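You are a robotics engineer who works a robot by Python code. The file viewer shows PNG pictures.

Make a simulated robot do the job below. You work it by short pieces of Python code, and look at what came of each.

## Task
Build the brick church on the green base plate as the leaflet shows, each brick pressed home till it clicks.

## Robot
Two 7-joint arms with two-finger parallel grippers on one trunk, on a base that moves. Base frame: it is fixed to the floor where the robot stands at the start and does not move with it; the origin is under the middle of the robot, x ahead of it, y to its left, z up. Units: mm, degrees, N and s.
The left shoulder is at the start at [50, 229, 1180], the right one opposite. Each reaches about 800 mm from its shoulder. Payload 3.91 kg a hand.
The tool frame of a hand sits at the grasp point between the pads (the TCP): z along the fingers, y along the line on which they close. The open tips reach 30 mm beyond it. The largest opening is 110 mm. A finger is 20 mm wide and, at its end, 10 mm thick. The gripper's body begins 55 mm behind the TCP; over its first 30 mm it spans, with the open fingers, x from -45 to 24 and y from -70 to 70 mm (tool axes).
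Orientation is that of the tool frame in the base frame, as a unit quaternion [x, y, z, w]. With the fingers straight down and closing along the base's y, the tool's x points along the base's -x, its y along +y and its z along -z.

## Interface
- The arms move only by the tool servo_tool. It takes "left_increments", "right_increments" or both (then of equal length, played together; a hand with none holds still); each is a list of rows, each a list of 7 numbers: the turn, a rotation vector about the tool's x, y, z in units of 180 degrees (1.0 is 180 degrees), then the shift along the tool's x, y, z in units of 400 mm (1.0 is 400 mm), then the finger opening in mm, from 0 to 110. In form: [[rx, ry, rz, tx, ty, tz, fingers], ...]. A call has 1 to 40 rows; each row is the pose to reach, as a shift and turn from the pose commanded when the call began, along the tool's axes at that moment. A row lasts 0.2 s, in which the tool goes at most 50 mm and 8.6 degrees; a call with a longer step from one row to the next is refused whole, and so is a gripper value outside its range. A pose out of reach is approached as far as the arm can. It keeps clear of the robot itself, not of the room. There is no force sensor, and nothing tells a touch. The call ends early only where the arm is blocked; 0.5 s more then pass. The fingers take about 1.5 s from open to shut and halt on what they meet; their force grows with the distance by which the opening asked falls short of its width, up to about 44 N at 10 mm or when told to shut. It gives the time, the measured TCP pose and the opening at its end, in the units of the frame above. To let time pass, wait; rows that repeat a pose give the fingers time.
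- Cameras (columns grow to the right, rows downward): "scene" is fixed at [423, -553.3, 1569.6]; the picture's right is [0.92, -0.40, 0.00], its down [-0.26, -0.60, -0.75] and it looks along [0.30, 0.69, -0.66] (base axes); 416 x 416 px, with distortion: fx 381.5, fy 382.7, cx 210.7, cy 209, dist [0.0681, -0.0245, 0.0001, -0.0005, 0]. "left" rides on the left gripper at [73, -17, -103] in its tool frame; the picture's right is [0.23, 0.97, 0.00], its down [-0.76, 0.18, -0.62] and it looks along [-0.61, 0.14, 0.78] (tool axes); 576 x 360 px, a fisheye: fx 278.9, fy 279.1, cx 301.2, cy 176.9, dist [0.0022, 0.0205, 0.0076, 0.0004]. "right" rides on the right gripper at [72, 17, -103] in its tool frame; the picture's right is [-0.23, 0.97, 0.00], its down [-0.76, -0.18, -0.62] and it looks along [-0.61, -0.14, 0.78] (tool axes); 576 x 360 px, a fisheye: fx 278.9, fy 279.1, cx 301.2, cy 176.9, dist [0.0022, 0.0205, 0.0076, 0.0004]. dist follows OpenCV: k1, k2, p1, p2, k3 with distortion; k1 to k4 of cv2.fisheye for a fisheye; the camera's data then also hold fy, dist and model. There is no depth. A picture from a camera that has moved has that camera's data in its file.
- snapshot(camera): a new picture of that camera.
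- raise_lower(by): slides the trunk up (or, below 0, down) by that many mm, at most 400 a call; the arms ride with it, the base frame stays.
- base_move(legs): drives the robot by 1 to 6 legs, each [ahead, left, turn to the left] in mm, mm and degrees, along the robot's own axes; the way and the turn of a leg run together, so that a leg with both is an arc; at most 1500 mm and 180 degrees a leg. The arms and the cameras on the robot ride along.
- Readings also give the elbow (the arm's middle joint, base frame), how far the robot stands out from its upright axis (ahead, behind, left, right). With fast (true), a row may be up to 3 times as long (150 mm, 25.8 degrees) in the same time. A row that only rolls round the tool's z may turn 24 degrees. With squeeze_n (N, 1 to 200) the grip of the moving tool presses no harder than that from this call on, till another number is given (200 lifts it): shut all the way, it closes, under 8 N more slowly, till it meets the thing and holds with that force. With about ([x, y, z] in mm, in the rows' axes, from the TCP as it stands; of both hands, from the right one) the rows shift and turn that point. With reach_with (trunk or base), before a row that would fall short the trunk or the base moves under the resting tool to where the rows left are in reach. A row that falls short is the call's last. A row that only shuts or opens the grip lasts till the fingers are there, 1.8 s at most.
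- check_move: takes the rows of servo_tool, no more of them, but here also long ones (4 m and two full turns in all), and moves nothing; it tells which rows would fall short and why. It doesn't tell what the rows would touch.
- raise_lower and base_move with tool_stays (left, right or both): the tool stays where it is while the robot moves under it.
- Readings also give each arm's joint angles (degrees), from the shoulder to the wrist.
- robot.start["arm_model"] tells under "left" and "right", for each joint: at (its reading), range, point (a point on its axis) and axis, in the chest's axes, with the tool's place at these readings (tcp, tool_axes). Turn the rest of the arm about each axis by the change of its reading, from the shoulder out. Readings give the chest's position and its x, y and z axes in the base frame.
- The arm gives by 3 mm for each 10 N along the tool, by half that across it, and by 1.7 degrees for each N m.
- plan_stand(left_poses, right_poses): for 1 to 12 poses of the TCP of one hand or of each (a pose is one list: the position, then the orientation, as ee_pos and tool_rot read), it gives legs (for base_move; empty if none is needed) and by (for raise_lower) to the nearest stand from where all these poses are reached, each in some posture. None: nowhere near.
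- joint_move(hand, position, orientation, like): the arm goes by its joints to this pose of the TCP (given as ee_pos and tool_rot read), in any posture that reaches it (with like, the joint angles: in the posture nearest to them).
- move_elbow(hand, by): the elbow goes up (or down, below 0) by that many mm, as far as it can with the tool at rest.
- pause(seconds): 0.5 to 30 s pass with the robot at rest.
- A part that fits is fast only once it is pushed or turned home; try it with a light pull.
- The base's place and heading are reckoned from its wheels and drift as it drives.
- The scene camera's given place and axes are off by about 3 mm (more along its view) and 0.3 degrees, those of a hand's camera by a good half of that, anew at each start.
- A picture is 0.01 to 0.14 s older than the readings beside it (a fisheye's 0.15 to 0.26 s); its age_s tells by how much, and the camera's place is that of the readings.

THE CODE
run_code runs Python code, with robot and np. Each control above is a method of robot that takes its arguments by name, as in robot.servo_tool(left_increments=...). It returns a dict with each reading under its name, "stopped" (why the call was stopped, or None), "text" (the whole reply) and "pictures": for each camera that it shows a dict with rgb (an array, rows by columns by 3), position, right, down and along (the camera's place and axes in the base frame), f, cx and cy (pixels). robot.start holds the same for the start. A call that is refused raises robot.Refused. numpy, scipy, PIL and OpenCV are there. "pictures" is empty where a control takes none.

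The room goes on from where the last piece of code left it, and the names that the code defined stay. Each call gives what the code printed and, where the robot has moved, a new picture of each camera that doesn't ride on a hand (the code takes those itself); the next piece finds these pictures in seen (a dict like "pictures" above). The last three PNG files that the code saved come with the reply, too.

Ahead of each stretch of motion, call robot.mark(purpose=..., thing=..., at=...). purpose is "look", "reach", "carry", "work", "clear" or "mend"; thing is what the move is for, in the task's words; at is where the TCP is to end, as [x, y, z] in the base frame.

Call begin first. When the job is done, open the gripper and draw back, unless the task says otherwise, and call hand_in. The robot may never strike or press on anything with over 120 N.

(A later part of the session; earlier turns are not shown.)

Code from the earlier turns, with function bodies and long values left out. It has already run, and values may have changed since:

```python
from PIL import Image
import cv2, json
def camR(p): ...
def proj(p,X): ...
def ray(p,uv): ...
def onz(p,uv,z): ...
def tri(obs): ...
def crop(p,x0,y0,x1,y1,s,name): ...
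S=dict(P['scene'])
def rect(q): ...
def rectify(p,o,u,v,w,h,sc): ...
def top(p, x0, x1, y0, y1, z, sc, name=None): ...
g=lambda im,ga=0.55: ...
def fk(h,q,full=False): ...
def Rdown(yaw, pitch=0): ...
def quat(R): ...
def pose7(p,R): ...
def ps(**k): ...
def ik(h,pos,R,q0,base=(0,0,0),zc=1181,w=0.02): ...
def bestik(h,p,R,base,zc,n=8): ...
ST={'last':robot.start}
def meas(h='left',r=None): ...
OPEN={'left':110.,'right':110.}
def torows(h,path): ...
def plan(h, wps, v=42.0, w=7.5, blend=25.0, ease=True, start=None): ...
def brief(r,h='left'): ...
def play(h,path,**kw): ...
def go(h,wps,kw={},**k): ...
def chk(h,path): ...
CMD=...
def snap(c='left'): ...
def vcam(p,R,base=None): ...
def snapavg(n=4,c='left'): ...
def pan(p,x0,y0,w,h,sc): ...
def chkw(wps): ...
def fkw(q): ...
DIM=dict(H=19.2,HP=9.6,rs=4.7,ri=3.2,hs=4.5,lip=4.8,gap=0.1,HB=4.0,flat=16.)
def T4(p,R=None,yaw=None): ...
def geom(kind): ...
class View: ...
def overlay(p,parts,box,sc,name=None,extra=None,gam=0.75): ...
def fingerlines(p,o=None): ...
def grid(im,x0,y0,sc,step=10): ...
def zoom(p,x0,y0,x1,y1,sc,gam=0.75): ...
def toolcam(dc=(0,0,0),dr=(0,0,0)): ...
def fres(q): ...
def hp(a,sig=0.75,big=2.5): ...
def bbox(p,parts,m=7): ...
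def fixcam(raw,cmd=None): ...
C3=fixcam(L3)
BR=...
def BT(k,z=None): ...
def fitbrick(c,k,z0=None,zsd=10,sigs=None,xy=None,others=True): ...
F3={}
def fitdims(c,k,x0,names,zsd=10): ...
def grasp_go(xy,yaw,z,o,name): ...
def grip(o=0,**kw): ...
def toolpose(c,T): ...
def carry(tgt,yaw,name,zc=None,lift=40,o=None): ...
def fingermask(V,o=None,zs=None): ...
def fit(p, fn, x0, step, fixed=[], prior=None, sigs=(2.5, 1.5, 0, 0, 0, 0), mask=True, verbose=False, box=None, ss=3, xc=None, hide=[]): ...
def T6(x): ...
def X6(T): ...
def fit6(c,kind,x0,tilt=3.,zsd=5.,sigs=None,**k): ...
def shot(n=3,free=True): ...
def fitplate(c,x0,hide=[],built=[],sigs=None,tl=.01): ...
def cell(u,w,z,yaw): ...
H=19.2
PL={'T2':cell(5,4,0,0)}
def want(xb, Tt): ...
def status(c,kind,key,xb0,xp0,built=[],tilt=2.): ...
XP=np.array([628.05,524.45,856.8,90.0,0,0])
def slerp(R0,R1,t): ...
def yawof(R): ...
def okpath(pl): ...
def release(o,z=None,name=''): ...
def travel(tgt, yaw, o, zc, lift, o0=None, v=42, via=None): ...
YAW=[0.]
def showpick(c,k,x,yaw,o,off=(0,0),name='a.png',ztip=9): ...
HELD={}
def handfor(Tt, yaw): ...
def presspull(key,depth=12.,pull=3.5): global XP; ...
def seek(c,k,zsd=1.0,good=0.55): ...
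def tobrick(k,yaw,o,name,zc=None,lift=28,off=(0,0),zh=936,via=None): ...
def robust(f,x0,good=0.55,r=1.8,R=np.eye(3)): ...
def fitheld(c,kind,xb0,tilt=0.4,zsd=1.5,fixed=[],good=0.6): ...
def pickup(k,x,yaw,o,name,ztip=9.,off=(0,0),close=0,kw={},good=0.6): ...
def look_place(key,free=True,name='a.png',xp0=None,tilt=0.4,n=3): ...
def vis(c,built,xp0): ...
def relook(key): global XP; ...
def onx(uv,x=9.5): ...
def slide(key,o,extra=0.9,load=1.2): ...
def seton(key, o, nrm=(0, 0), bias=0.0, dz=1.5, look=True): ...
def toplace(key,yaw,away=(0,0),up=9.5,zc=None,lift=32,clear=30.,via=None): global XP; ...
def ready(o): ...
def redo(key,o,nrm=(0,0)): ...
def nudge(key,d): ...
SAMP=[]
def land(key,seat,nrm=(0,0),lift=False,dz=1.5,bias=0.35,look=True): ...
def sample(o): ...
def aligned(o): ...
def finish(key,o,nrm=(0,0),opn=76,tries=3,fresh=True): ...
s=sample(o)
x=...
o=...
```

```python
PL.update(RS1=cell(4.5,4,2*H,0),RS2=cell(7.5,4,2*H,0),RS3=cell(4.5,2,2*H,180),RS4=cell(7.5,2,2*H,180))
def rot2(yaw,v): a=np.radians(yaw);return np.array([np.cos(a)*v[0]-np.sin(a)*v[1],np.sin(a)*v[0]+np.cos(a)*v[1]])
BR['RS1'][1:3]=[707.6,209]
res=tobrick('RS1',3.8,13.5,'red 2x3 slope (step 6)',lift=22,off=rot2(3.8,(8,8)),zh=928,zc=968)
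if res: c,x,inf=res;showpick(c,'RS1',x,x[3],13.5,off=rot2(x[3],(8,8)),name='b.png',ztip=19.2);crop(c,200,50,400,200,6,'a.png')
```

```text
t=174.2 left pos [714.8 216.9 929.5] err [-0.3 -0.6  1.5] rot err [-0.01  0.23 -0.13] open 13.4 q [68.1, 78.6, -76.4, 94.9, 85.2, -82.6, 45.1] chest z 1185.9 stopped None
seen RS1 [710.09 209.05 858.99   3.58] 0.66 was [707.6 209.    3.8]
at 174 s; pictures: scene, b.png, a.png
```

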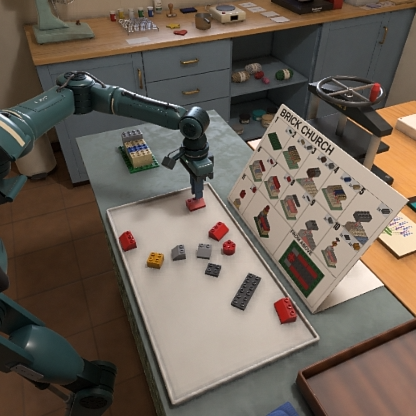

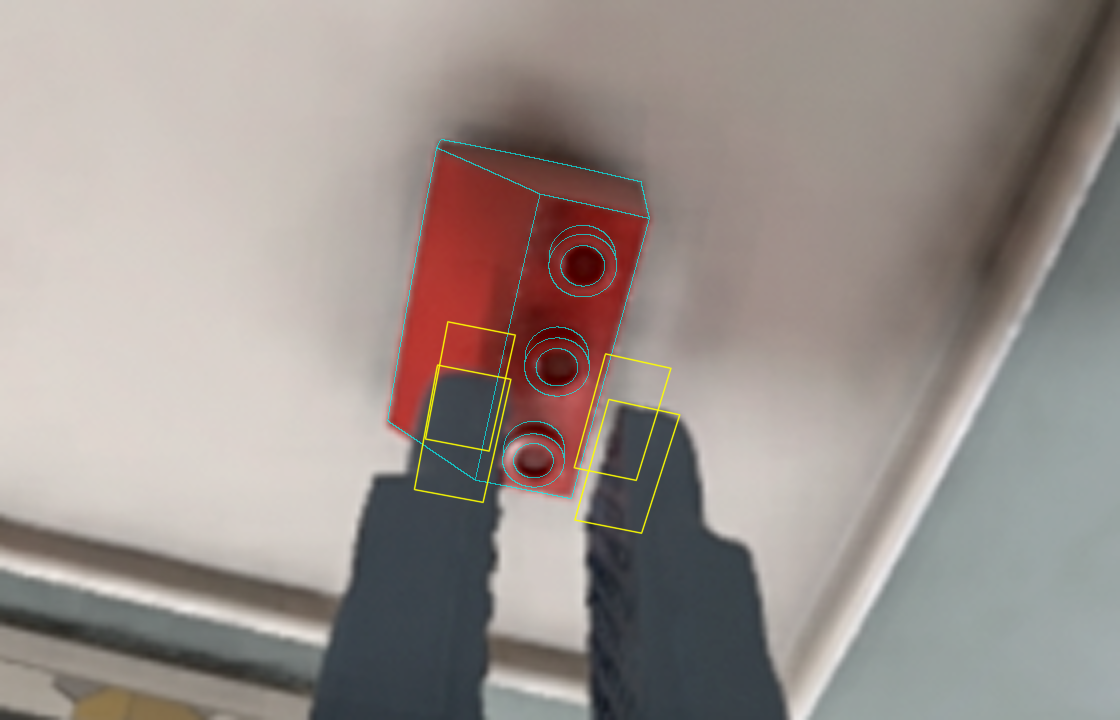

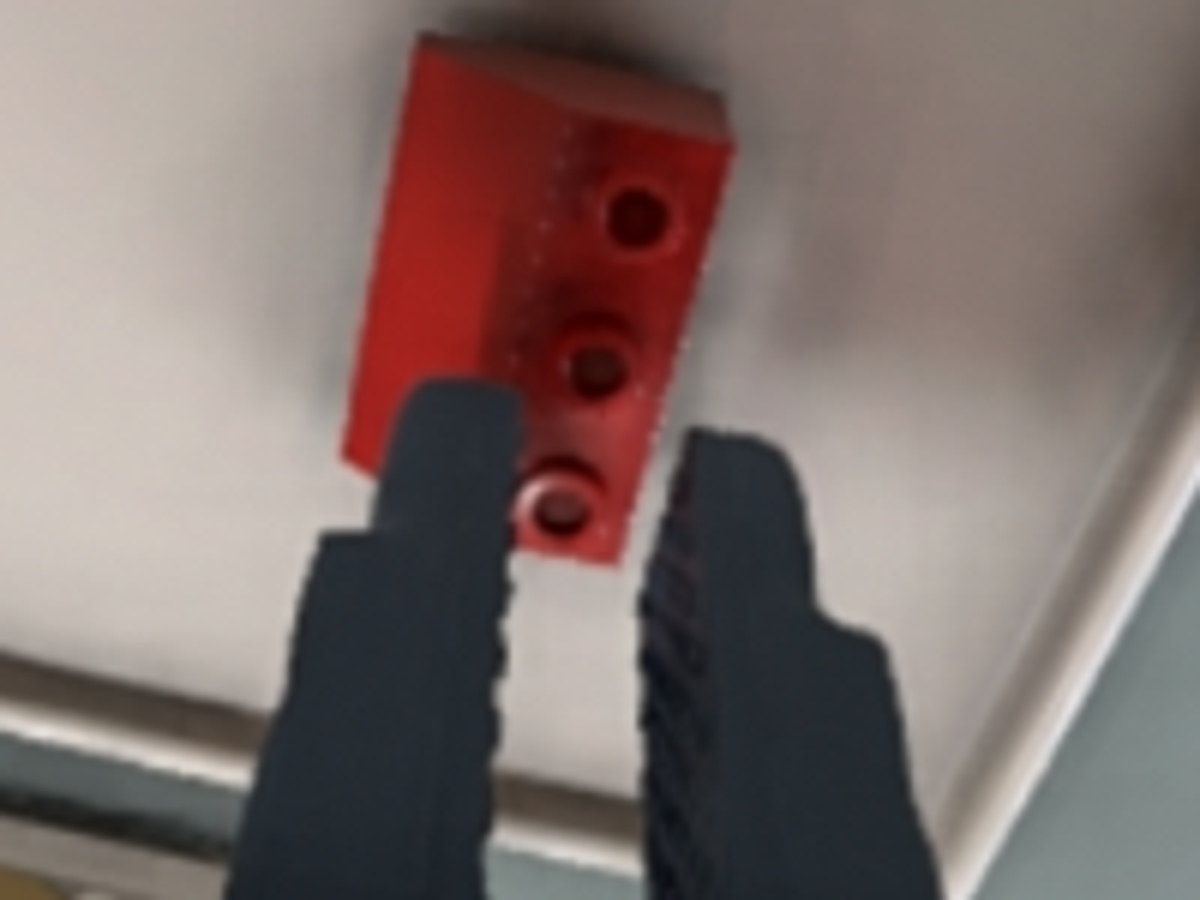

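```python
c=shot(6)
for z0 in (859,862,864):
    xx=x.copy();v_=(x[:3]+[0,0,19]-c['position']);xx[:3]+=v_/v_[2]*(z0-x[2])
    xx,ii=fit(c,lambda x:[('s3',T4(x[:3],yaw=x[3]))],xx,[.3,.3,.6,.6],prior=[20,20,5,20],sigs=(0,)*20,ss=4);print(xx.round(2),ii)
xd=fitdims(c,'RS1',xx,['lip','flat','gap','hs','ri'])
im1=overlay(c,[('s3',T4(xx[:3],yaw=xx[3]))],(245,45,335,155),9,gam=0.55)
Image.fromarray(np.hstack([im1,zoom(c,245,45,335,155,9,0.55)])).save('a.png')
```

```text
[710.17 209.06 858.79   3.56] {'sd': array([0.0690333 , 0.02644877, 0.15681987, 0.08220816]), 'rms': 3.3609830092821644, 'expl': 0.6694526899717095}
[710.18 209.07 858.74   3.56] {'sd': array([0.0687173 , 0.0258491 , 0.15714017, 0.08055423]), 'rms': 3.33688311880085, 'expl': 0.669263381317329}
[710.18 209.06 858.75   3.57] {'sd': array([0.06812558, 0.02536757, 0.15686625, 0.08116117]), 'rms': 3.3460611844527524, 'expl': 0.6658197173792804}
RS1 [709.01 208.83 861.35   3.63] {'lip': np.float64(5.08), 'flat': np.float64(15.04), 'gap': np.float64(0.64), 'hs': np.float64(4.37), 'ri': np.float64(2.89)} [0.11 0.03 0.27 0.08 0.35 0.25 0.04 0.11 0.04] 0.7
at 174 s; pictures: a.png
```

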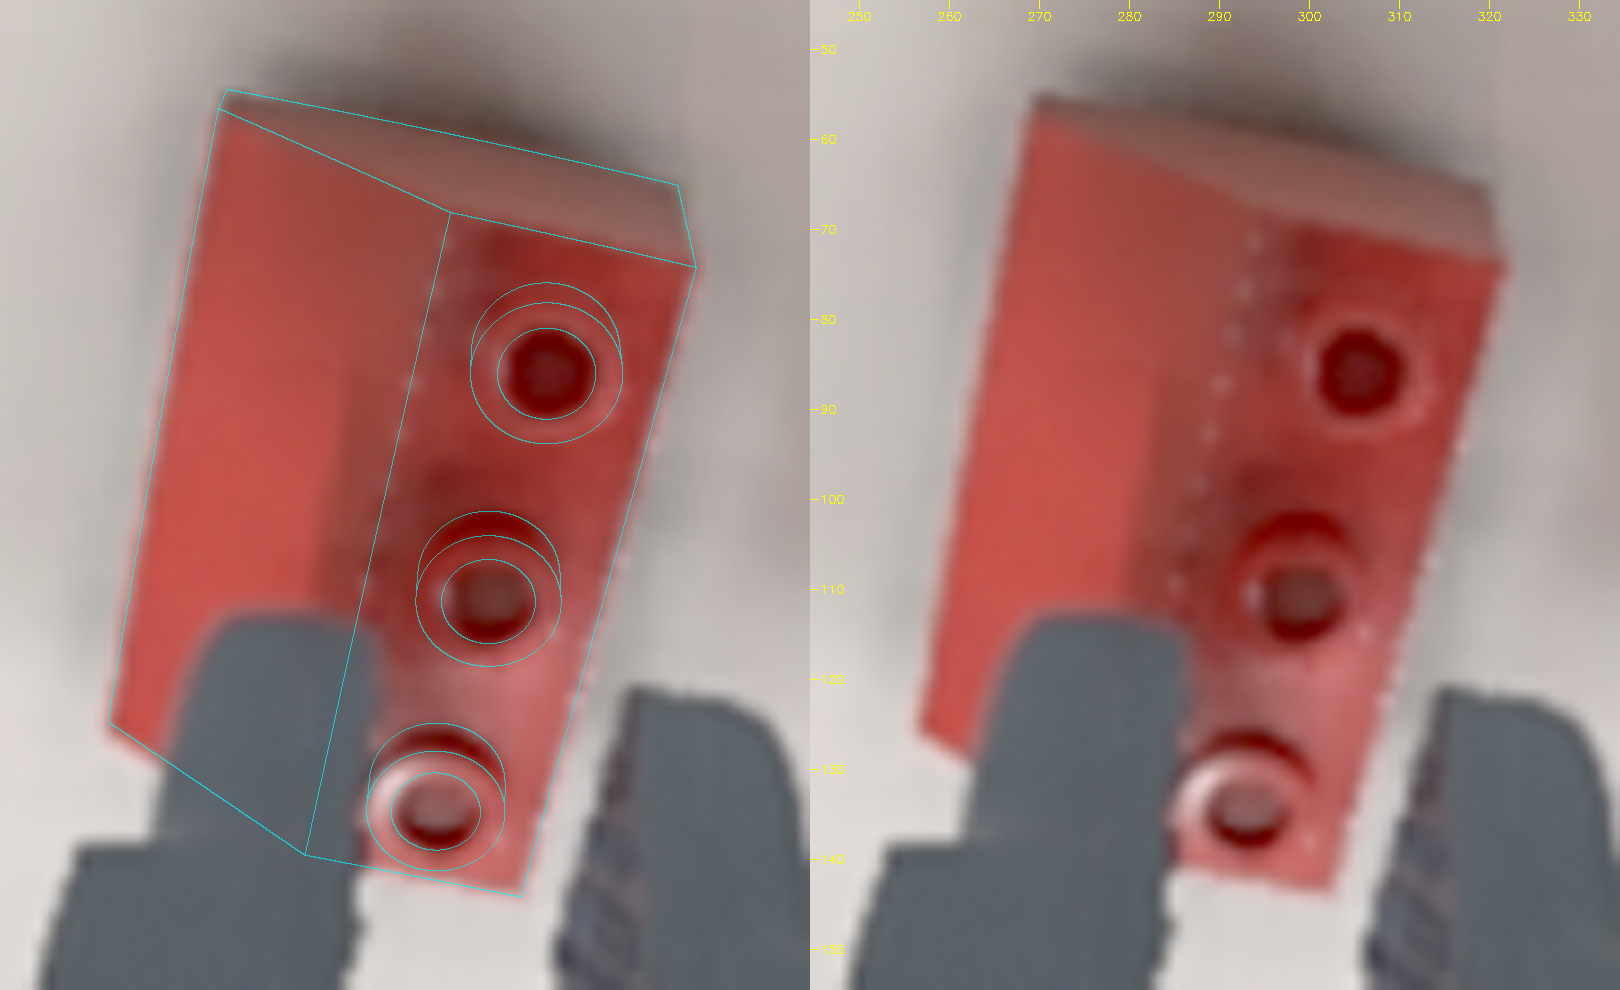

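```python
_fit0=fit
GAM=[0.5]
def fit(p,*a,**k):
    if GAM[0]!=0.5:
        q=dict(p);im=p['rgb'].astype(np.float32)/255
        q['rgb']=(255*im**GAM[0]/16)**2-4;p=q
    return _fit0(p,*a,**k)
BR['T2']=['b4',643,127,117];BR['BL']=['b4',558,241,-38]
for ga in (1.0,1.5,2.2):
    GAM[0]=ga;print(ga)
    fitdims(c,'RS1',xd[:4],['lip','flat','gap','hs','ri'])
    for k in ('T2','BL'):fitdims(C3,k,F3[k],['gap','hs','ri'])
del BR['T2'],BR['BL']
```

```text
1.0
RS1 [709.02 208.83 861.22   3.55] {'lip': np.float64(5.28), 'flat': np.float64(15.1), 'gap': np.float64(0.54), 'hs': np.float64(4.55), 'ri': np.float64(2.92)} [0.13 0.03 0.3  0.08 0.42 0.29 0.04 0.13 0.04] 0.69
T2 [643.13 127.52 864.33 117.12] {'gap': np.float64(0.26), 'hs': np.float64(4.12), 'ri': np.float64(3.0)} [0.04 0.04 0.13 0.04 0.04 0.08 0.02] 0.85
BL [558.   241.8  863.56 -38.22] {'gap': np.float64(0.45), 'hs': np.float64(4.27), 'ri': np.float64(3.03)} [0.04 0.14 0.17 0.08 0.04 0.07 0.06] 0.78
1.5
RS1 [709.15 208.85 860.91   3.5 ] {'lip': np.float64(5.38), 'flat': np.float64(15.18), 'gap': np.float64(0.41), 'hs': np.float64(4.56), 'ri': np.float64(2.96)} [0.14 0.04 0.33 0.09 0.4  0.34 0.04 0.15 0.04] 0.65
T2 [643.16 127.53 864.24 117.11] {'gap': np.float64(0.29), 'hs': np.float64(4.24), 'ri': np.float64(3.03)} [0.04 0.04 0.13 0.04 0.04 0.07 0.02] 0.85
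BL [557.92 242.31 862.95 -38.22] {'gap': np.float64(0.28), 'hs': np.float64(4.39), 'ri': np.float64(3.06)} [0.05 0.16 0.2  0.09 0.04 0.08 0.07] 0.71
2.2
RS1 [709.16 208.86 860.84   3.47] {'lip': np.float64(5.98), 'flat': np.float64(15.24), 'gap': np.float64(0.32), 'hs': np.float64(4.68), 'ri': np.float64(3.01)} [0.16 0.05 0.41 0.12 0.54 0.4  0.05 0.18 0.05] 0.56
T2 [643.21 127.55 864.11 117.09] {'gap': np.float64(0.3), 'hs': np.float64(4.36), 'ri': np.float64(3.08)} [0.04 0.04 0.14 0.04 0.03 0.07 0.02] 0.83
BL [557.97 242.14 863.17 -38.21] {'gap': np.float64(0.19), 'hs': np.float64(4.47), 'ri': np.float64(3.11)} [0.05 0.19 0.23 0.11 0.05 0.1  0.08] 0.62
at 174 s; pictures: none, as the robot has not moved
```

```python
GAM[0]=1.4;DIM.update(gap=0.33,hs=4.45,ri=3.0,flat=15.3,lip=5.5)
def studdown(k,x,yaw,loc,name,o=13.5,ztop=None):
    p=np.r_[x[:2]+rot2(x[3],loc),(x[2] if ztop is None else ztop)+19.2+30-1.2];R=Rdown(yaw)
    robot.mark(purpose='reach',thing=name,at=p.round(1).tolist())
    play('left',plan('left',[(p+[0,0,8],R,o,6),(p,R,o,5)]));YAW[0]=yaw
    c=shot(4);xb,inf=fitheld(c,BR[k][0],np.r_[x[:2],p[2]-49.2,x[3],0,0],zsd=2,good=0.55);Tt=toolpose(c,T6(xb))
    print('brick',xb.round(2),round(inf['expl'],2),'in tool',Tt[:3,3].round(2),'grip point in brick',(np.linalg.inv(Tt)@[0,0,30,1])[:3].round(2))
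    overlay(c,[(BR[k][0],T6(xb))],(220,50,380,190),7,'a.png',fingerlines(c),gam=0.55);return c,xb
x=np.array([708.8,208.85,862.3,3.5])
c,xb=studdown('RS1',x,3.5,(8,8),'red 2x3 slope (step 6)')
```

```text
t=175.3 left pos [715.6 215.8 918.8] err [-0.7 -1.5  8.5] rot err [-0.11 -0.23  0.28] open 13.5 q [66.9, 77.9, -76.7, 94.0, 84.6, -80.8, 45.0] chest z 1185.1 stopped None
brick [709.12 212.88 854.69   3.37  -0.04  -0.2 ] 0.46 in tool [ 7.66 -3.86 55.59] grip point in brick [ 7.63  3.95 25.58]
at 175 s; pictures: scene, a.png
```

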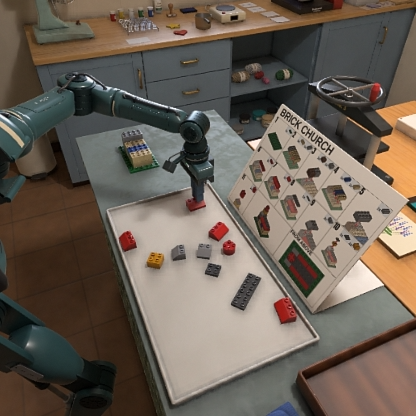

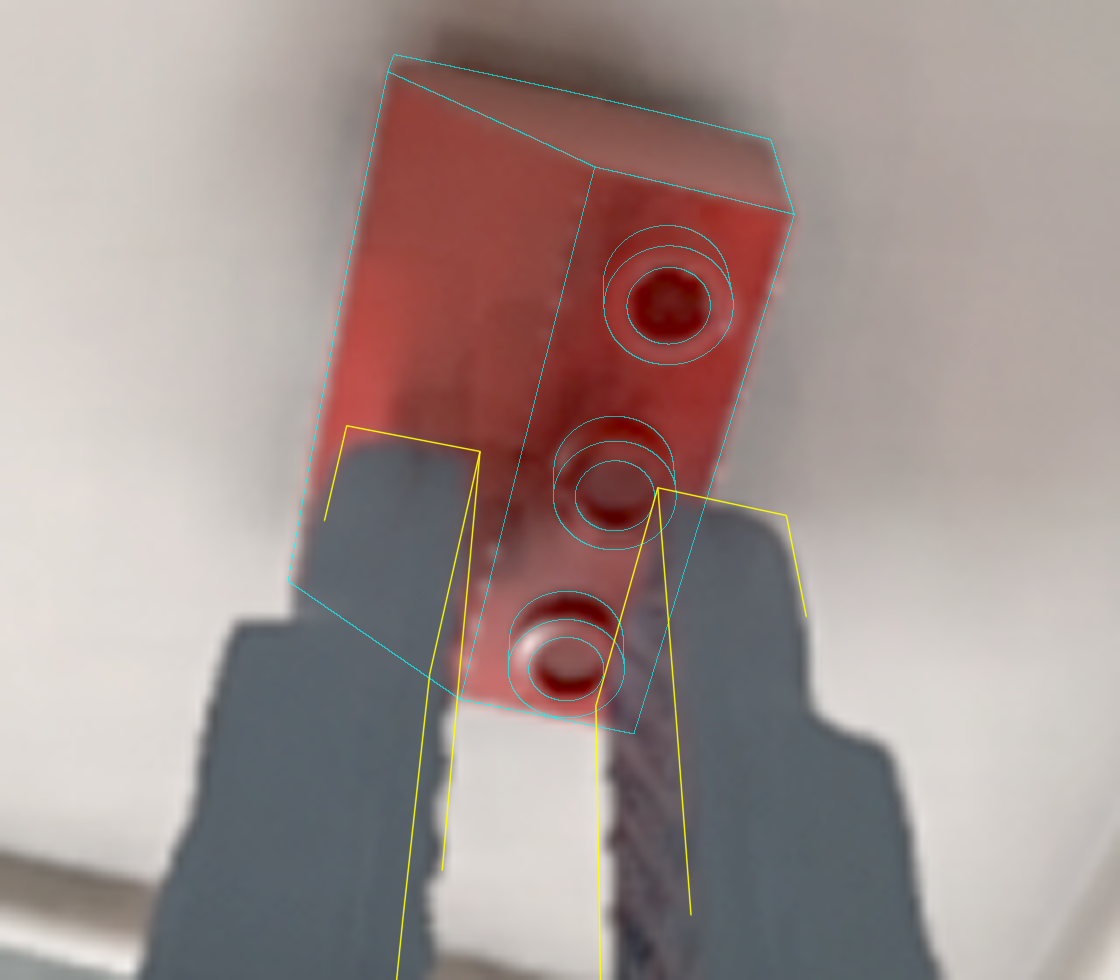

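```python
cA=fixcam(res[0]['raw']);cB=fixcam(c['raw']);print(cA['pm'],cB['pm'])
a=top(cA,660,800,160,300,872,6);b=top(cB,660,800,160,300,872,6)
Image.fromarray(np.hstack([g(a,0.7),g(b,0.7)])).save('a.png')
for cc in (cA,cB):
    xx,ii=fitheld(cc,'s3',np.array([708.5,210,863,3.5,0,0]),tilt=5,zsd=3,good=0.6);print(xx.round(2),ii['expl'])
Image.fromarray(zoom(c,240,50,350,170,9,0.5)).save('b.png')
```

```text
[714.68496953 217.19555215 929.56045483] [716.02169846 216.76467607 919.35459933]
[709.03 208.59 861.88   3.47   0.08   0.03] 0.6580954065881786
[708.87 212.32 863.72   3.37  -0.05  -0.27] 0.4589360698268655
at 175 s; pictures: a.png, b.png
```

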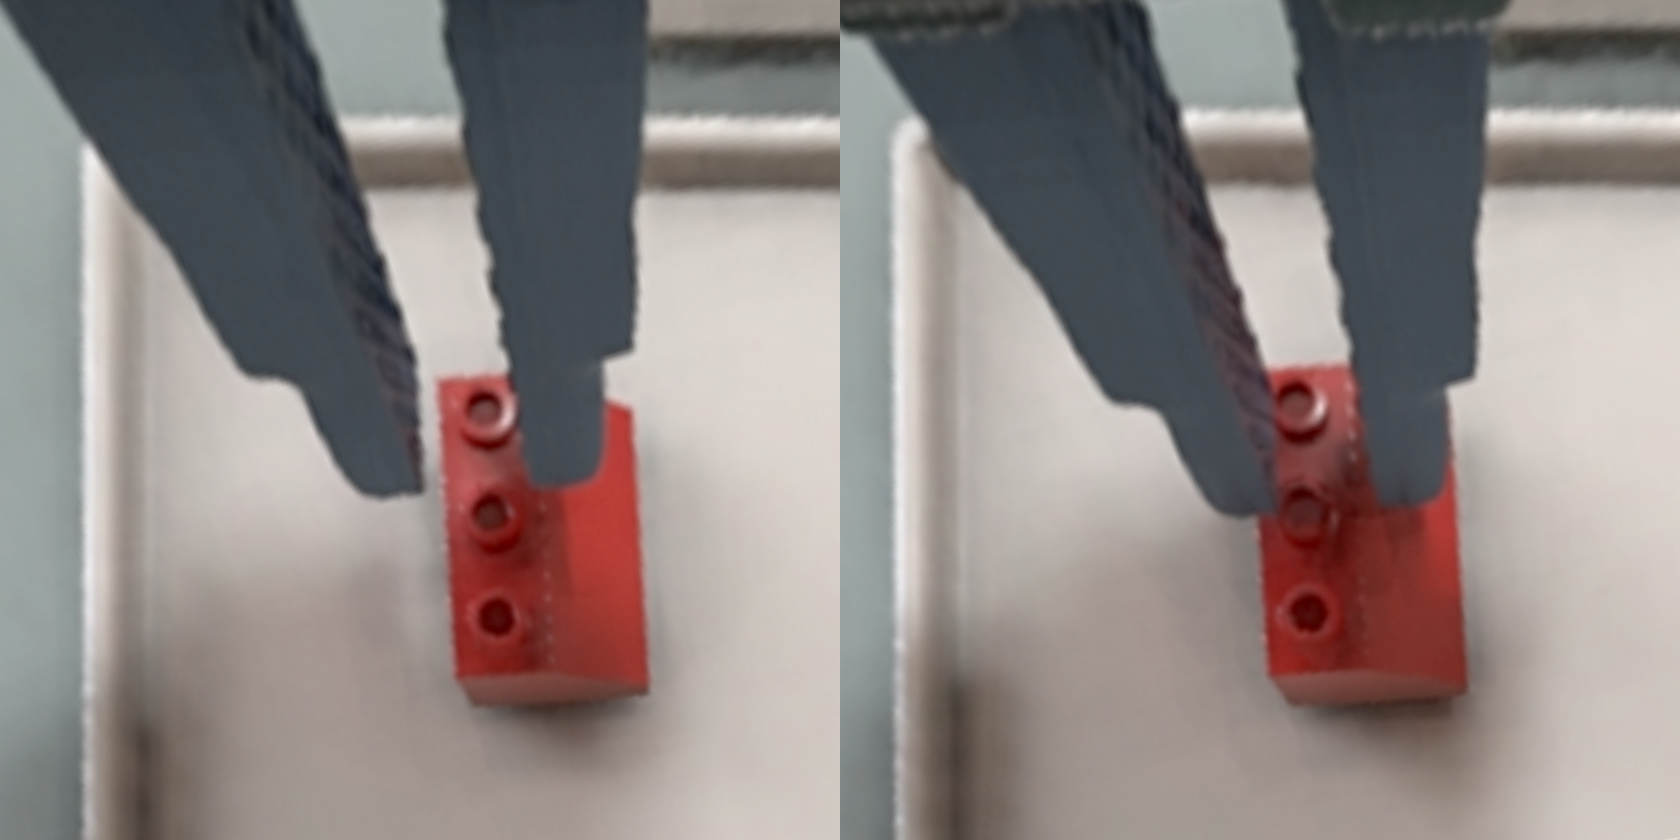

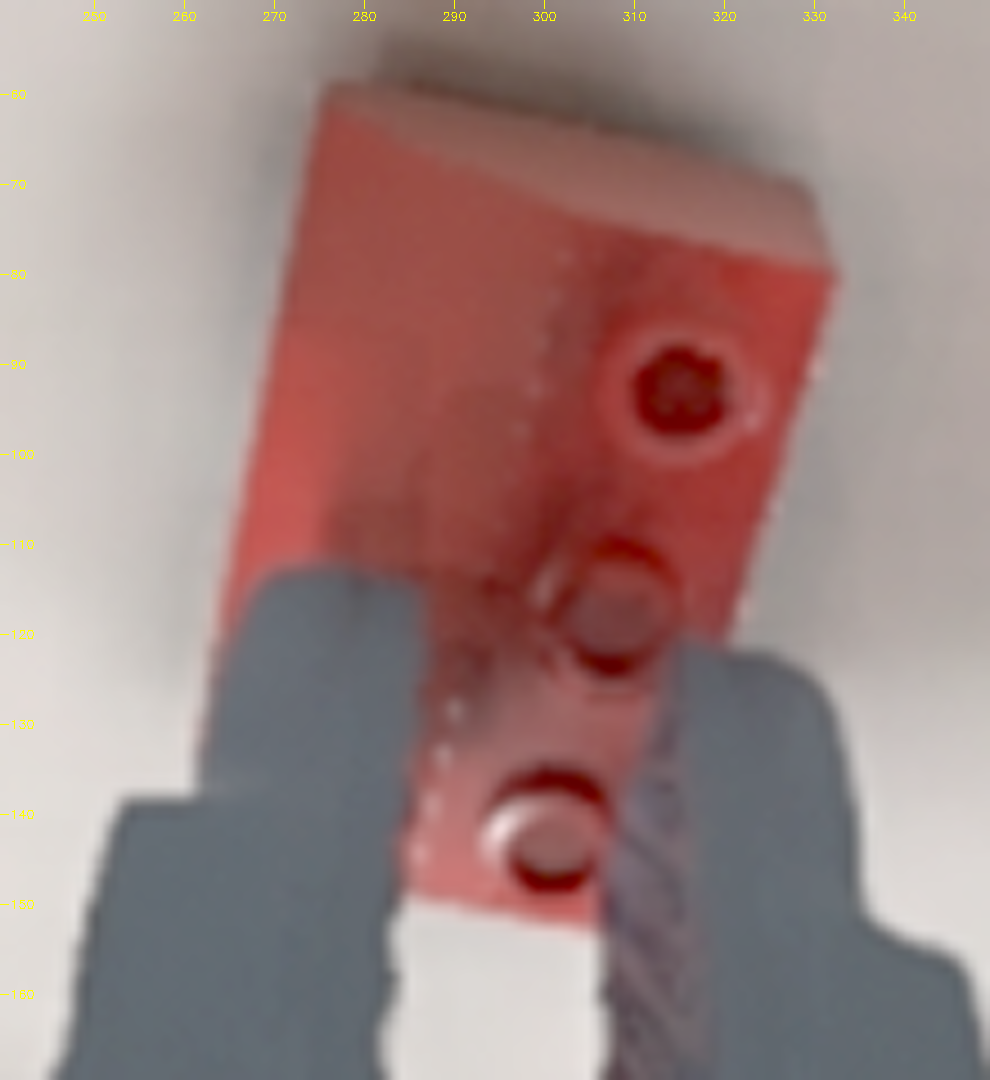

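```python
S2=dict(S);S2['rgb']=np.mean([robot.snapshot(camera='scene')['pictures']['scene']['rgb'].astype(float) for _ in range(6)],0).round().astype(np.uint8)
def shift(A,B,x0,x1,y0,y1,z):
    a=top(A,x0,x1,y0,y1,z,2).astype(np.float32).mean(2);b=top(B,x0,x1,y0,y1,z,2).astype(np.float32).mean(2)
    a-=cv2.GaussianBlur(a,(0,0),10);b-=cv2.GaussianBlur(b,(0,0),10)
    w=np.eye(2,3,dtype=np.float32);cc,w=cv2.findTransformECC(a,b,w,cv2.MOTION_TRANSLATION);return round(-w[1,2]/2,2),round(-w[0,2]/2,2),round(cc,2)
print('near left corner',shift(S,S2,455,505,270,310,868));print('near right corner',shift(S,S2,455,500,-285,-240,868));print('far right corner',shift(S,S2,760,800,-285,-235,868))
print('RS3',shift(S,S2,480,530,110,185,875));print('P26',shift(S,S2,670,750,-140,-65,870));print('leaflet',shift(S,S2,830,900,-150,0,880))
Image.fromarray(np.vstack([top(S,460,800,-280,310,872,2.3),top(S2,460,800,-280,310,872,2.3)])).save('a.png')
```

```text
near left corner (np.float32(0.0), np.float32(-0.13), 1.0)
near right corner (np.float32(0.01), np.float32(-0.02), 1.0)
far right corner (np.float32(0.03), np.float32(-0.02), 1.0)
RS3 (np.float32(-0.03), np.float32(-0.01), 0.99)
P26 (np.float32(-0.02), np.float32(0.0), 1.0)
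leaflet (np.float32(-0.0), np.float32(-0.0), 1.0)
at 175 s; pictures: a.png
```

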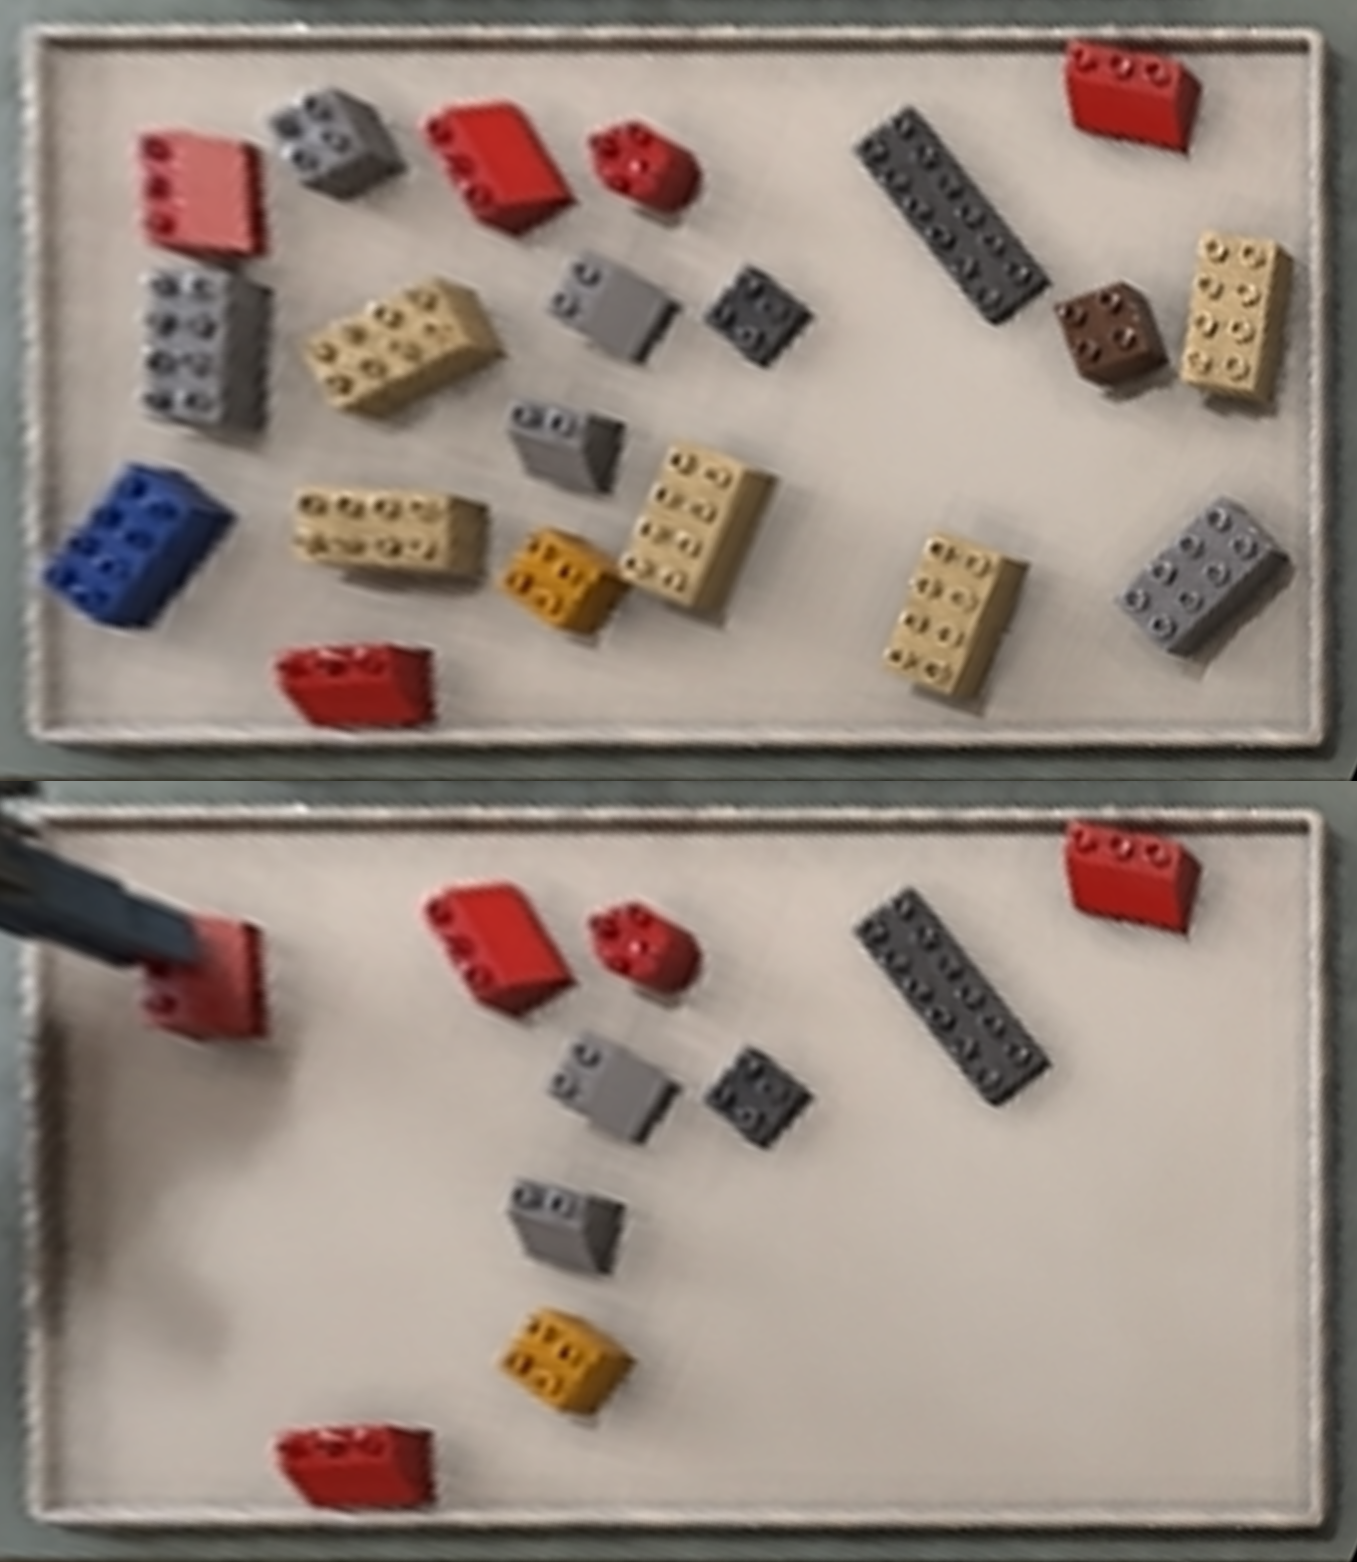

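```python
def fkq(q,cz): p=fkw(np.array(q))[0];p[2]+=cz-1181.3;return p
a=fkq([68.1,78.6,-76.4,94.9,85.2,-82.6,45.1],1185.9);b=fkq([66.9,77.9,-76.7,94.0,84.6,-80.8,45.0],1185.1);print(a.round(1),b.round(1),(b-a).round(1))
# blue series: joints, chest z, reading, OFF seen
D=[([71.1,108.0,-91.2,80.3,99.3,-72.4,-93.8],1186.9,[627.2,503.,932.],[0.64,-4.1,8.47+.7]),
([70.9,108.0,-92.4,79.6,99.9,-70.8,-94.3],1186.9,[626.1,506.8,926.],[-.96,.23,3.9]),
([70.8,108.1,-91.2,79.7,99.7,-72.0,-94.1],1186.9,[628.1,505.7,931.3],[-.04,-1.37,9.62]),
([70.6,107.4,-92.1,78.7,100.2,-71.0,-94.6],1186.3,[628.4,508.9,926.2],[1.21,.18,3.81]),
([70.5,108.1,-91.2,79.7,99.8,-71.9,-94.1],1186.1,[626.9,506.9,931.2],[-.67,-.77,7.42]),
([70.5,107.8,-91.5,79.5,99.9,-71.5,-94.1],1185.7,[629.1,506.2,928.1],[.72,-1.85,6.5]),
([70.3,107.5,-92.1,78.9,100.3,-70.8,-94.6],1185.7,[628.3,508.,926.],[.23,-.1,3.13])]
for q,cz,rd,of in D: print('fk-off',(fkq(q,cz)-of).round(2),'reading-off',(np.array(rd)-of).round(2))
print(ST['last']['text'])
```

```text
[714.7 217.4 929.4] [717.5 216.2 917.8] [  2.8  -1.2 -11.6]
fk-off [628.03 507.03 923.35] reading-off [626.56 507.1  922.83]
fk-off [628.24 507.46 922.58] reading-off [627.06 506.57 922.1 ]
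fk-off [628.43 508.12 922.84] reading-off [628.14 507.07 921.68]
fk-off [628.83 508.1  922.01] reading-off [627.19 508.72 922.39]
fk-off [628.21 507.81 923.38] reading-off [627.57 507.67 923.78]
fk-off [628.18 508.19 921.76] reading-off [628.38 508.05 921.6 ]
fk-off [628.76 508.17 921.29] reading-off [628.07 508.1  922.87]
time_s: 175.3
left_ee_pos: [715.6, 215.8, 918.8]
left_tool_rot: [-0.033, 0.999, -0.001, 0.002]
left_opening: 13.5
left_joint angles: [66.9, 77.9, -76.7, 94.0, 84.6, -80.8, 45.0]
left_elbow: [484.2, 394.6, 1156.3]
right_ee_pos: [266.9, -573.7, 1109.2]
right_tool_rot: [0.462, 0.887, 0.002, 0.0]
right_opening: 109.9
right_joint angles: [99.3, 86.4, -77.9, 109.0, -82.0, 110.0, -126.1]
right_elbow: [-13.7, -548.8, 1194.4]
left joints allow a turn about the tool's z of: [210.0, -120.0]
trunk travel left (down, up): [-403.0, 100.0]
robot x, y, heading: [137.7, -22.0, -25.4]
stands out: [467.0, 295.0, 583.0, 597.0]
chest position: [136.9, -25.0, 1185.1]
chest axes: [[0.9041, -0.4272, 0.0014], [0.4272, 0.9041, 0.0012], [-0.0018, -0.0005, 1.0]]
at 175 s; pictures: none, as the robot has not moved
```

```python
TIP=32.
def lookgrip(k,x0,name='a.png',free=True,zsd=1.5):
    c=shot(4,free);xb,inf=fitheld(c,BR[k][0],np.r_[x0[:4],0,0],zsd=zsd,good=0.55);Tt=toolpose(c,T6(xb));gp=(np.linalg.inv(Tt)@[0,0,TIP,1])[:3]
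    print('brick',xb.round(2),round(inf['expl'],2),'tips in brick',gp.round(2),'fk',fkq(ST['last']['left_joint angles'],ST['last']['chest position'][2]).round(1))
    if name:overlay(c,[(BR[k][0],T6(xb))],(220,50,380,190),7,name,fingerlines(c),gam=0.55)
    return c,xb,gp
p,R=CMD['left'];robot.mark(purpose='mend',thing='red 2x3 slope (step 6): lift off its studs',at=[716.3,218.3,922.5])
play('left',[(p+[0,0,6],R,13.5),(p+[0,1,12.2],R,13.5)])
c,xb,gp=lookgrip('RS1',np.array([708.9,210.5,863,3.4]))
```

```text
t=176.1 left pos [715.7 218.3 922.6] err [-0.6 -0.   0.1] rot err [-0.12  0.11  0.17] open 13.4 q [67.2, 78.2, -76.2, 94.2, 85.0, -81.8, 44.7] chest z 1185.1 stopped None
brick [708.42 212.99 864.25   3.48   0.01  -0.08] 0.49 tips in brick [ 8.16  4.76 26.23] fk [716.5 217.4 923. ]
at 176 s; pictures: scene, a.png
```

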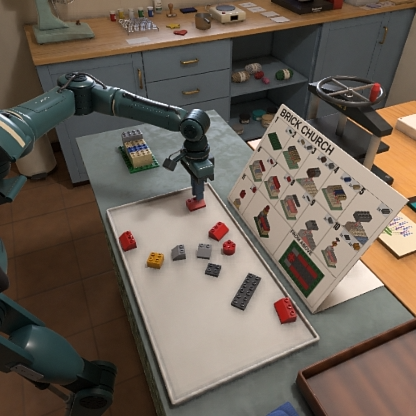

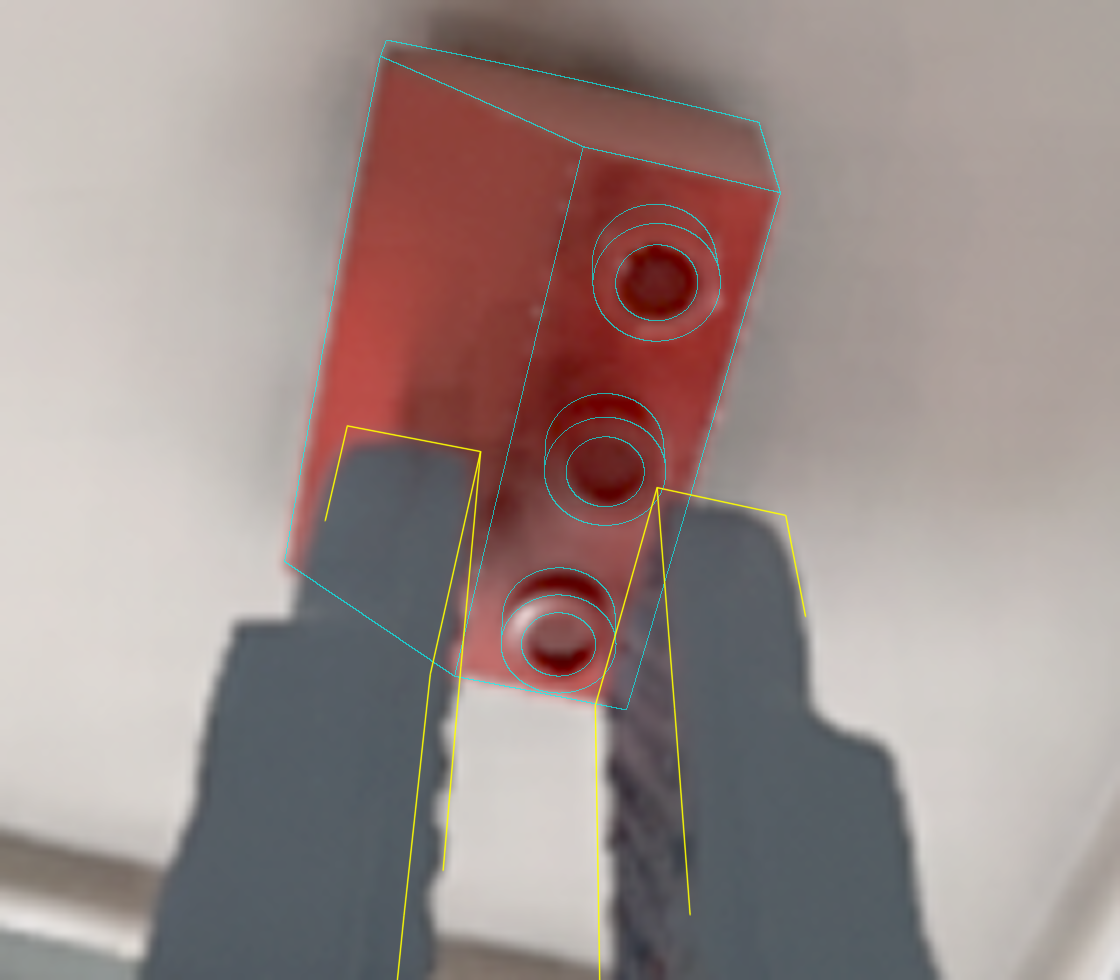

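```python
def gripnudge(k,xb,gp,loc,dz,name):
    p,R=CMD['left'];d=np.r_[rot2(xb[3],np.array(loc)-gp[:2]),dz];robot.mark(purpose='reach',thing=name,at=(p+d).round(1).tolist())
    n_=max(1,int(np.ceil(abs(dz)/2.5)));play('left',[(p+np.r_[d[:2],dz*(i+1)/n_],R,OPEN['left']) for i in range(n_)])
    return lookgrip(k,xb)
c,xb,gp=gripnudge('RS1',xb,gp,(8,8),-0.8,'red 2x3 slope (step 6)')
if abs(gp[1]-8)<1.0 and abs(gp[0]-8)<1.8:
    c,xb,gp=gripnudge('RS1',xb,gp,(8,8),19.2-1.0-gp[2],'red 2x3 slope (step 6)')
```

```text
t=176.6 left pos [716.  221.9 922.8] err [0.1 0.4 1.1] rot err [-0.12  0.11  0.17] open 13.4 q [67.0, 78.7, -76.3, 94.2, 85.1, -81.5, 44.3] chest z 1185.3 stopped None
brick [708.4  214.65 862.66   3.68  -0.03   0.04] 0.49 tips in brick [ 7.91  6.3  27.05] fk [715.8 221.4 922.2]
at 177 s; pictures: scene, a.png
```

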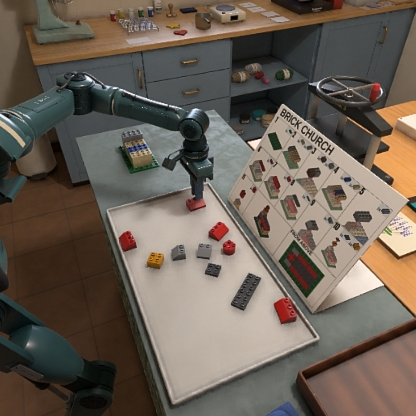

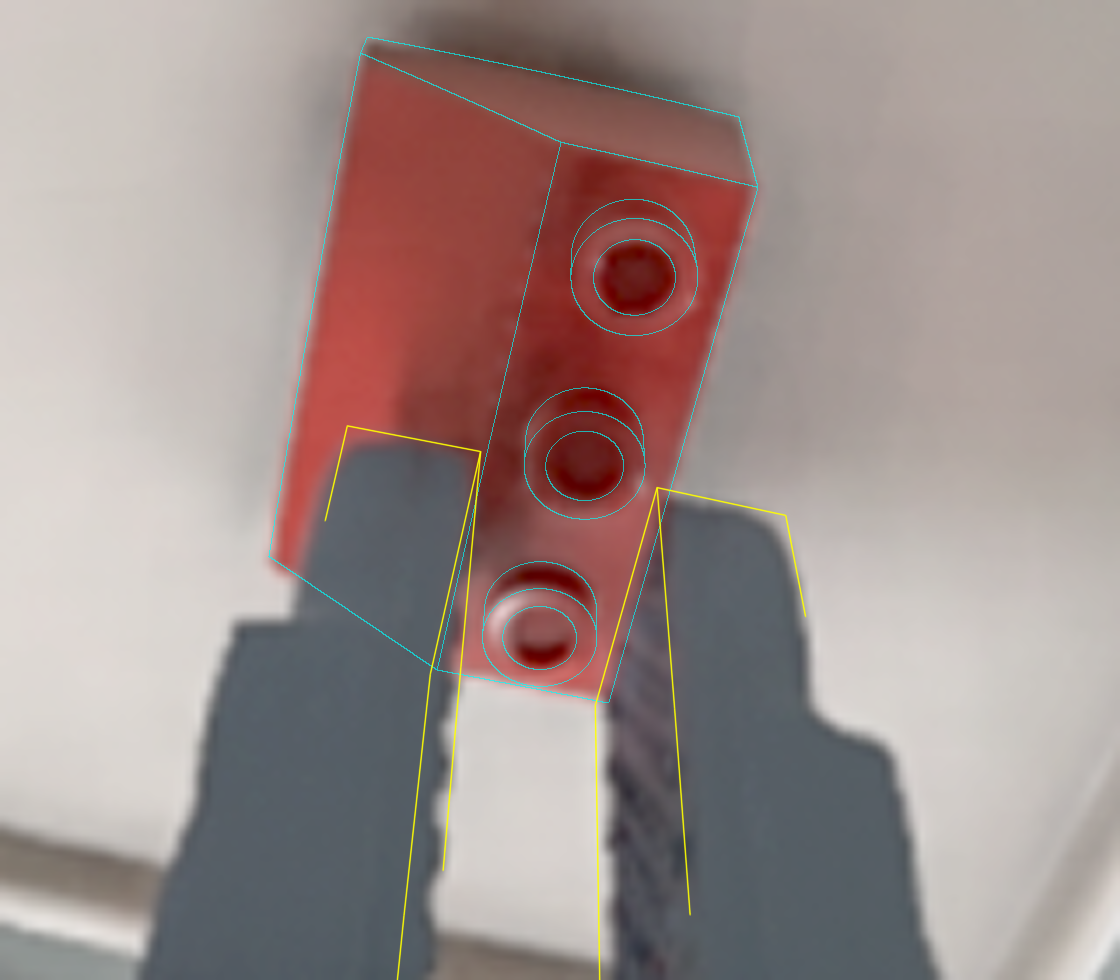

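```python
c,xb,gp=gripnudge('RS1',xb,gp,(8,8.2),-1.5,'red 2x3 slope (step 6)')
if abs(gp[1]-8)<1.0 and abs(gp[0]-8)<1.8:
    c,xb,gp=gripnudge('RS1',xb,gp,(8,8.2),19.2-1.0-gp[2],'red 2x3 slope (step 6)')
```

```text
t=177.2 left pos [714.5 223.4 921.6] err [-1.4 -0.   1.4] rot err [-0.12  0.11  0.17] open 13.4 q [66.8, 78.9, -76.3, 94.2, 85.1, -81.2, 44.2] chest z 1185.3 stopped None
brick [708.82 213.79 862.18   3.48  -0.07   0.01] 0.62 tips in brick [ 7.61  9.08 26.03] fk [715.6 222.9 921.3]
at 177 s; pictures: scene, a.png
```

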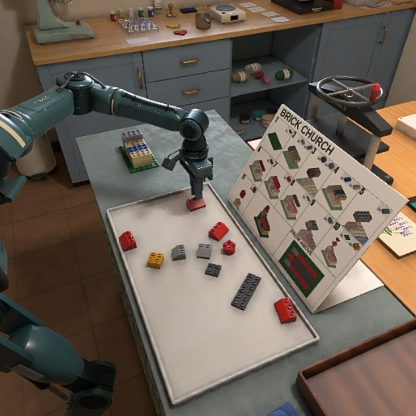

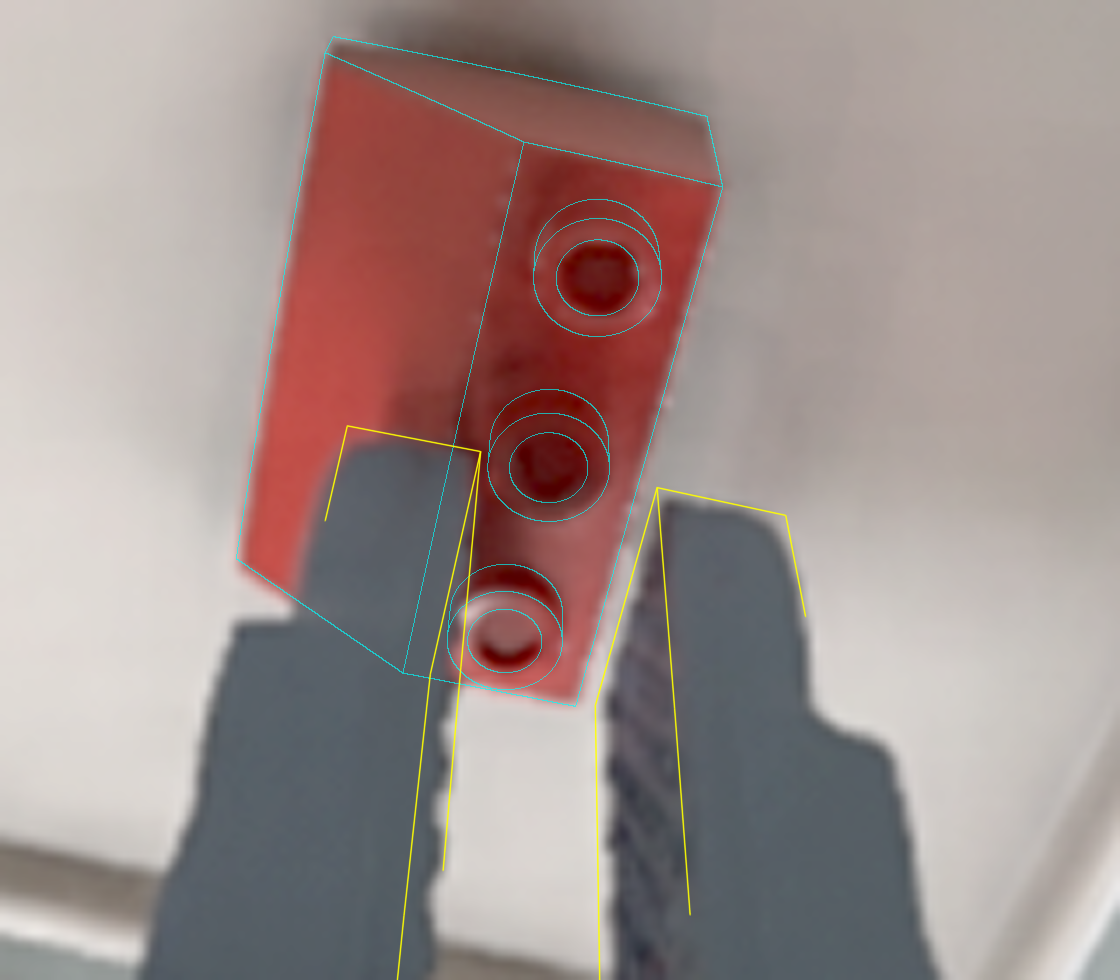

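```python
c,xb,gp=gripnudge('RS1',xb,gp,(8,8.7),19.2-0.6-gp[2],'red 2x3 slope (step 6)')
```

```text
t=178.0 left pos [716.2 221.9 915.2] err [-0.1 -1.2  2.4] rot err [-0.23 -0.01  0.17] open 13.4 q [66.1, 78.4, -76.5, 93.5, 84.8, -80.3, 44.0] chest z 1185.4 stopped None
brick [708.18 213.35 861.37   3.65  -0.05  -0.21] 0.57 tips in brick [ 8.83  9.05 19.37] fk [717.2 222.6 914.7]
at 178 s; pictures: scene, a.png
```

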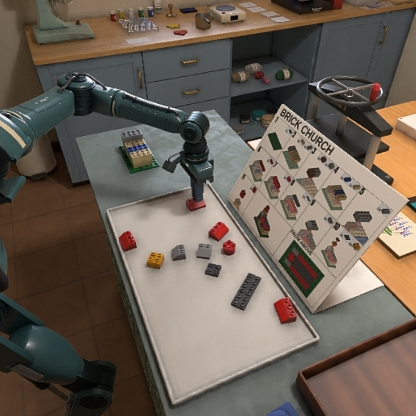

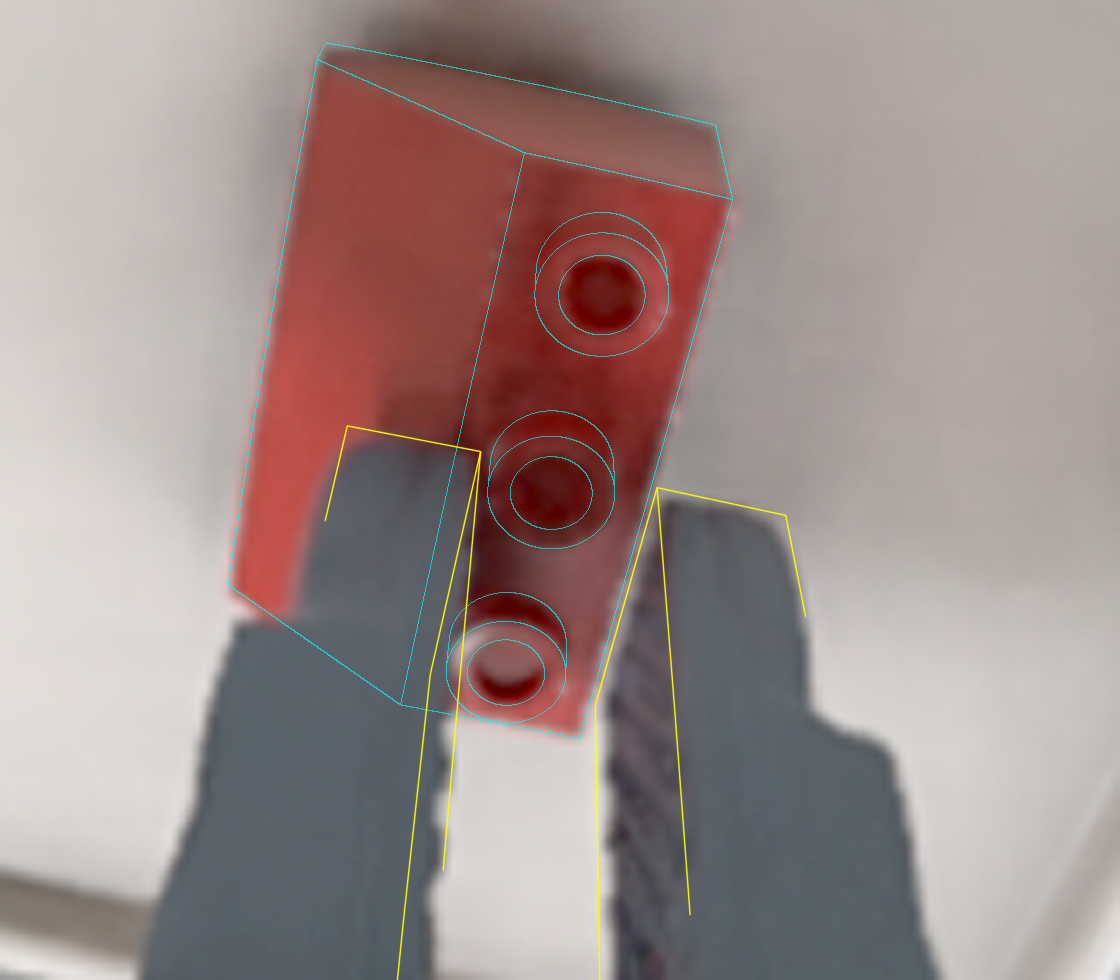

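```python
def studclose(k,xb,name):
    grip(0);c,xb,gp=lookgrip(k,xb)
    HELD.update(k=k,kind=BR[k][0],HT=toolpose(c,T6(xb)),name=name,c=c,xb=xb);HELD.pop('xp',None);return c,xb,gp
c,xb,gp=studclose('RS1',xb,'red 2x3 slope (step 6)')
```

```text
t=178.5 left pos [716.3 222.  915.4] err [-0.  -1.1  2.6] rot err [-0.23 -0.12  0.28] open 8.4 q [66.1, 78.4, -76.5, 93.6, 84.8, -80.2, 44.1] chest z 1185.3 stopped None
brick [708.09 214.43 861.28   3.92  -0.06  -0.05] 0.57 tips in brick [ 8.88  7.9  19.49] fk [717.1 221.9 914.6]
at 179 s; pictures: scene, a.png
```

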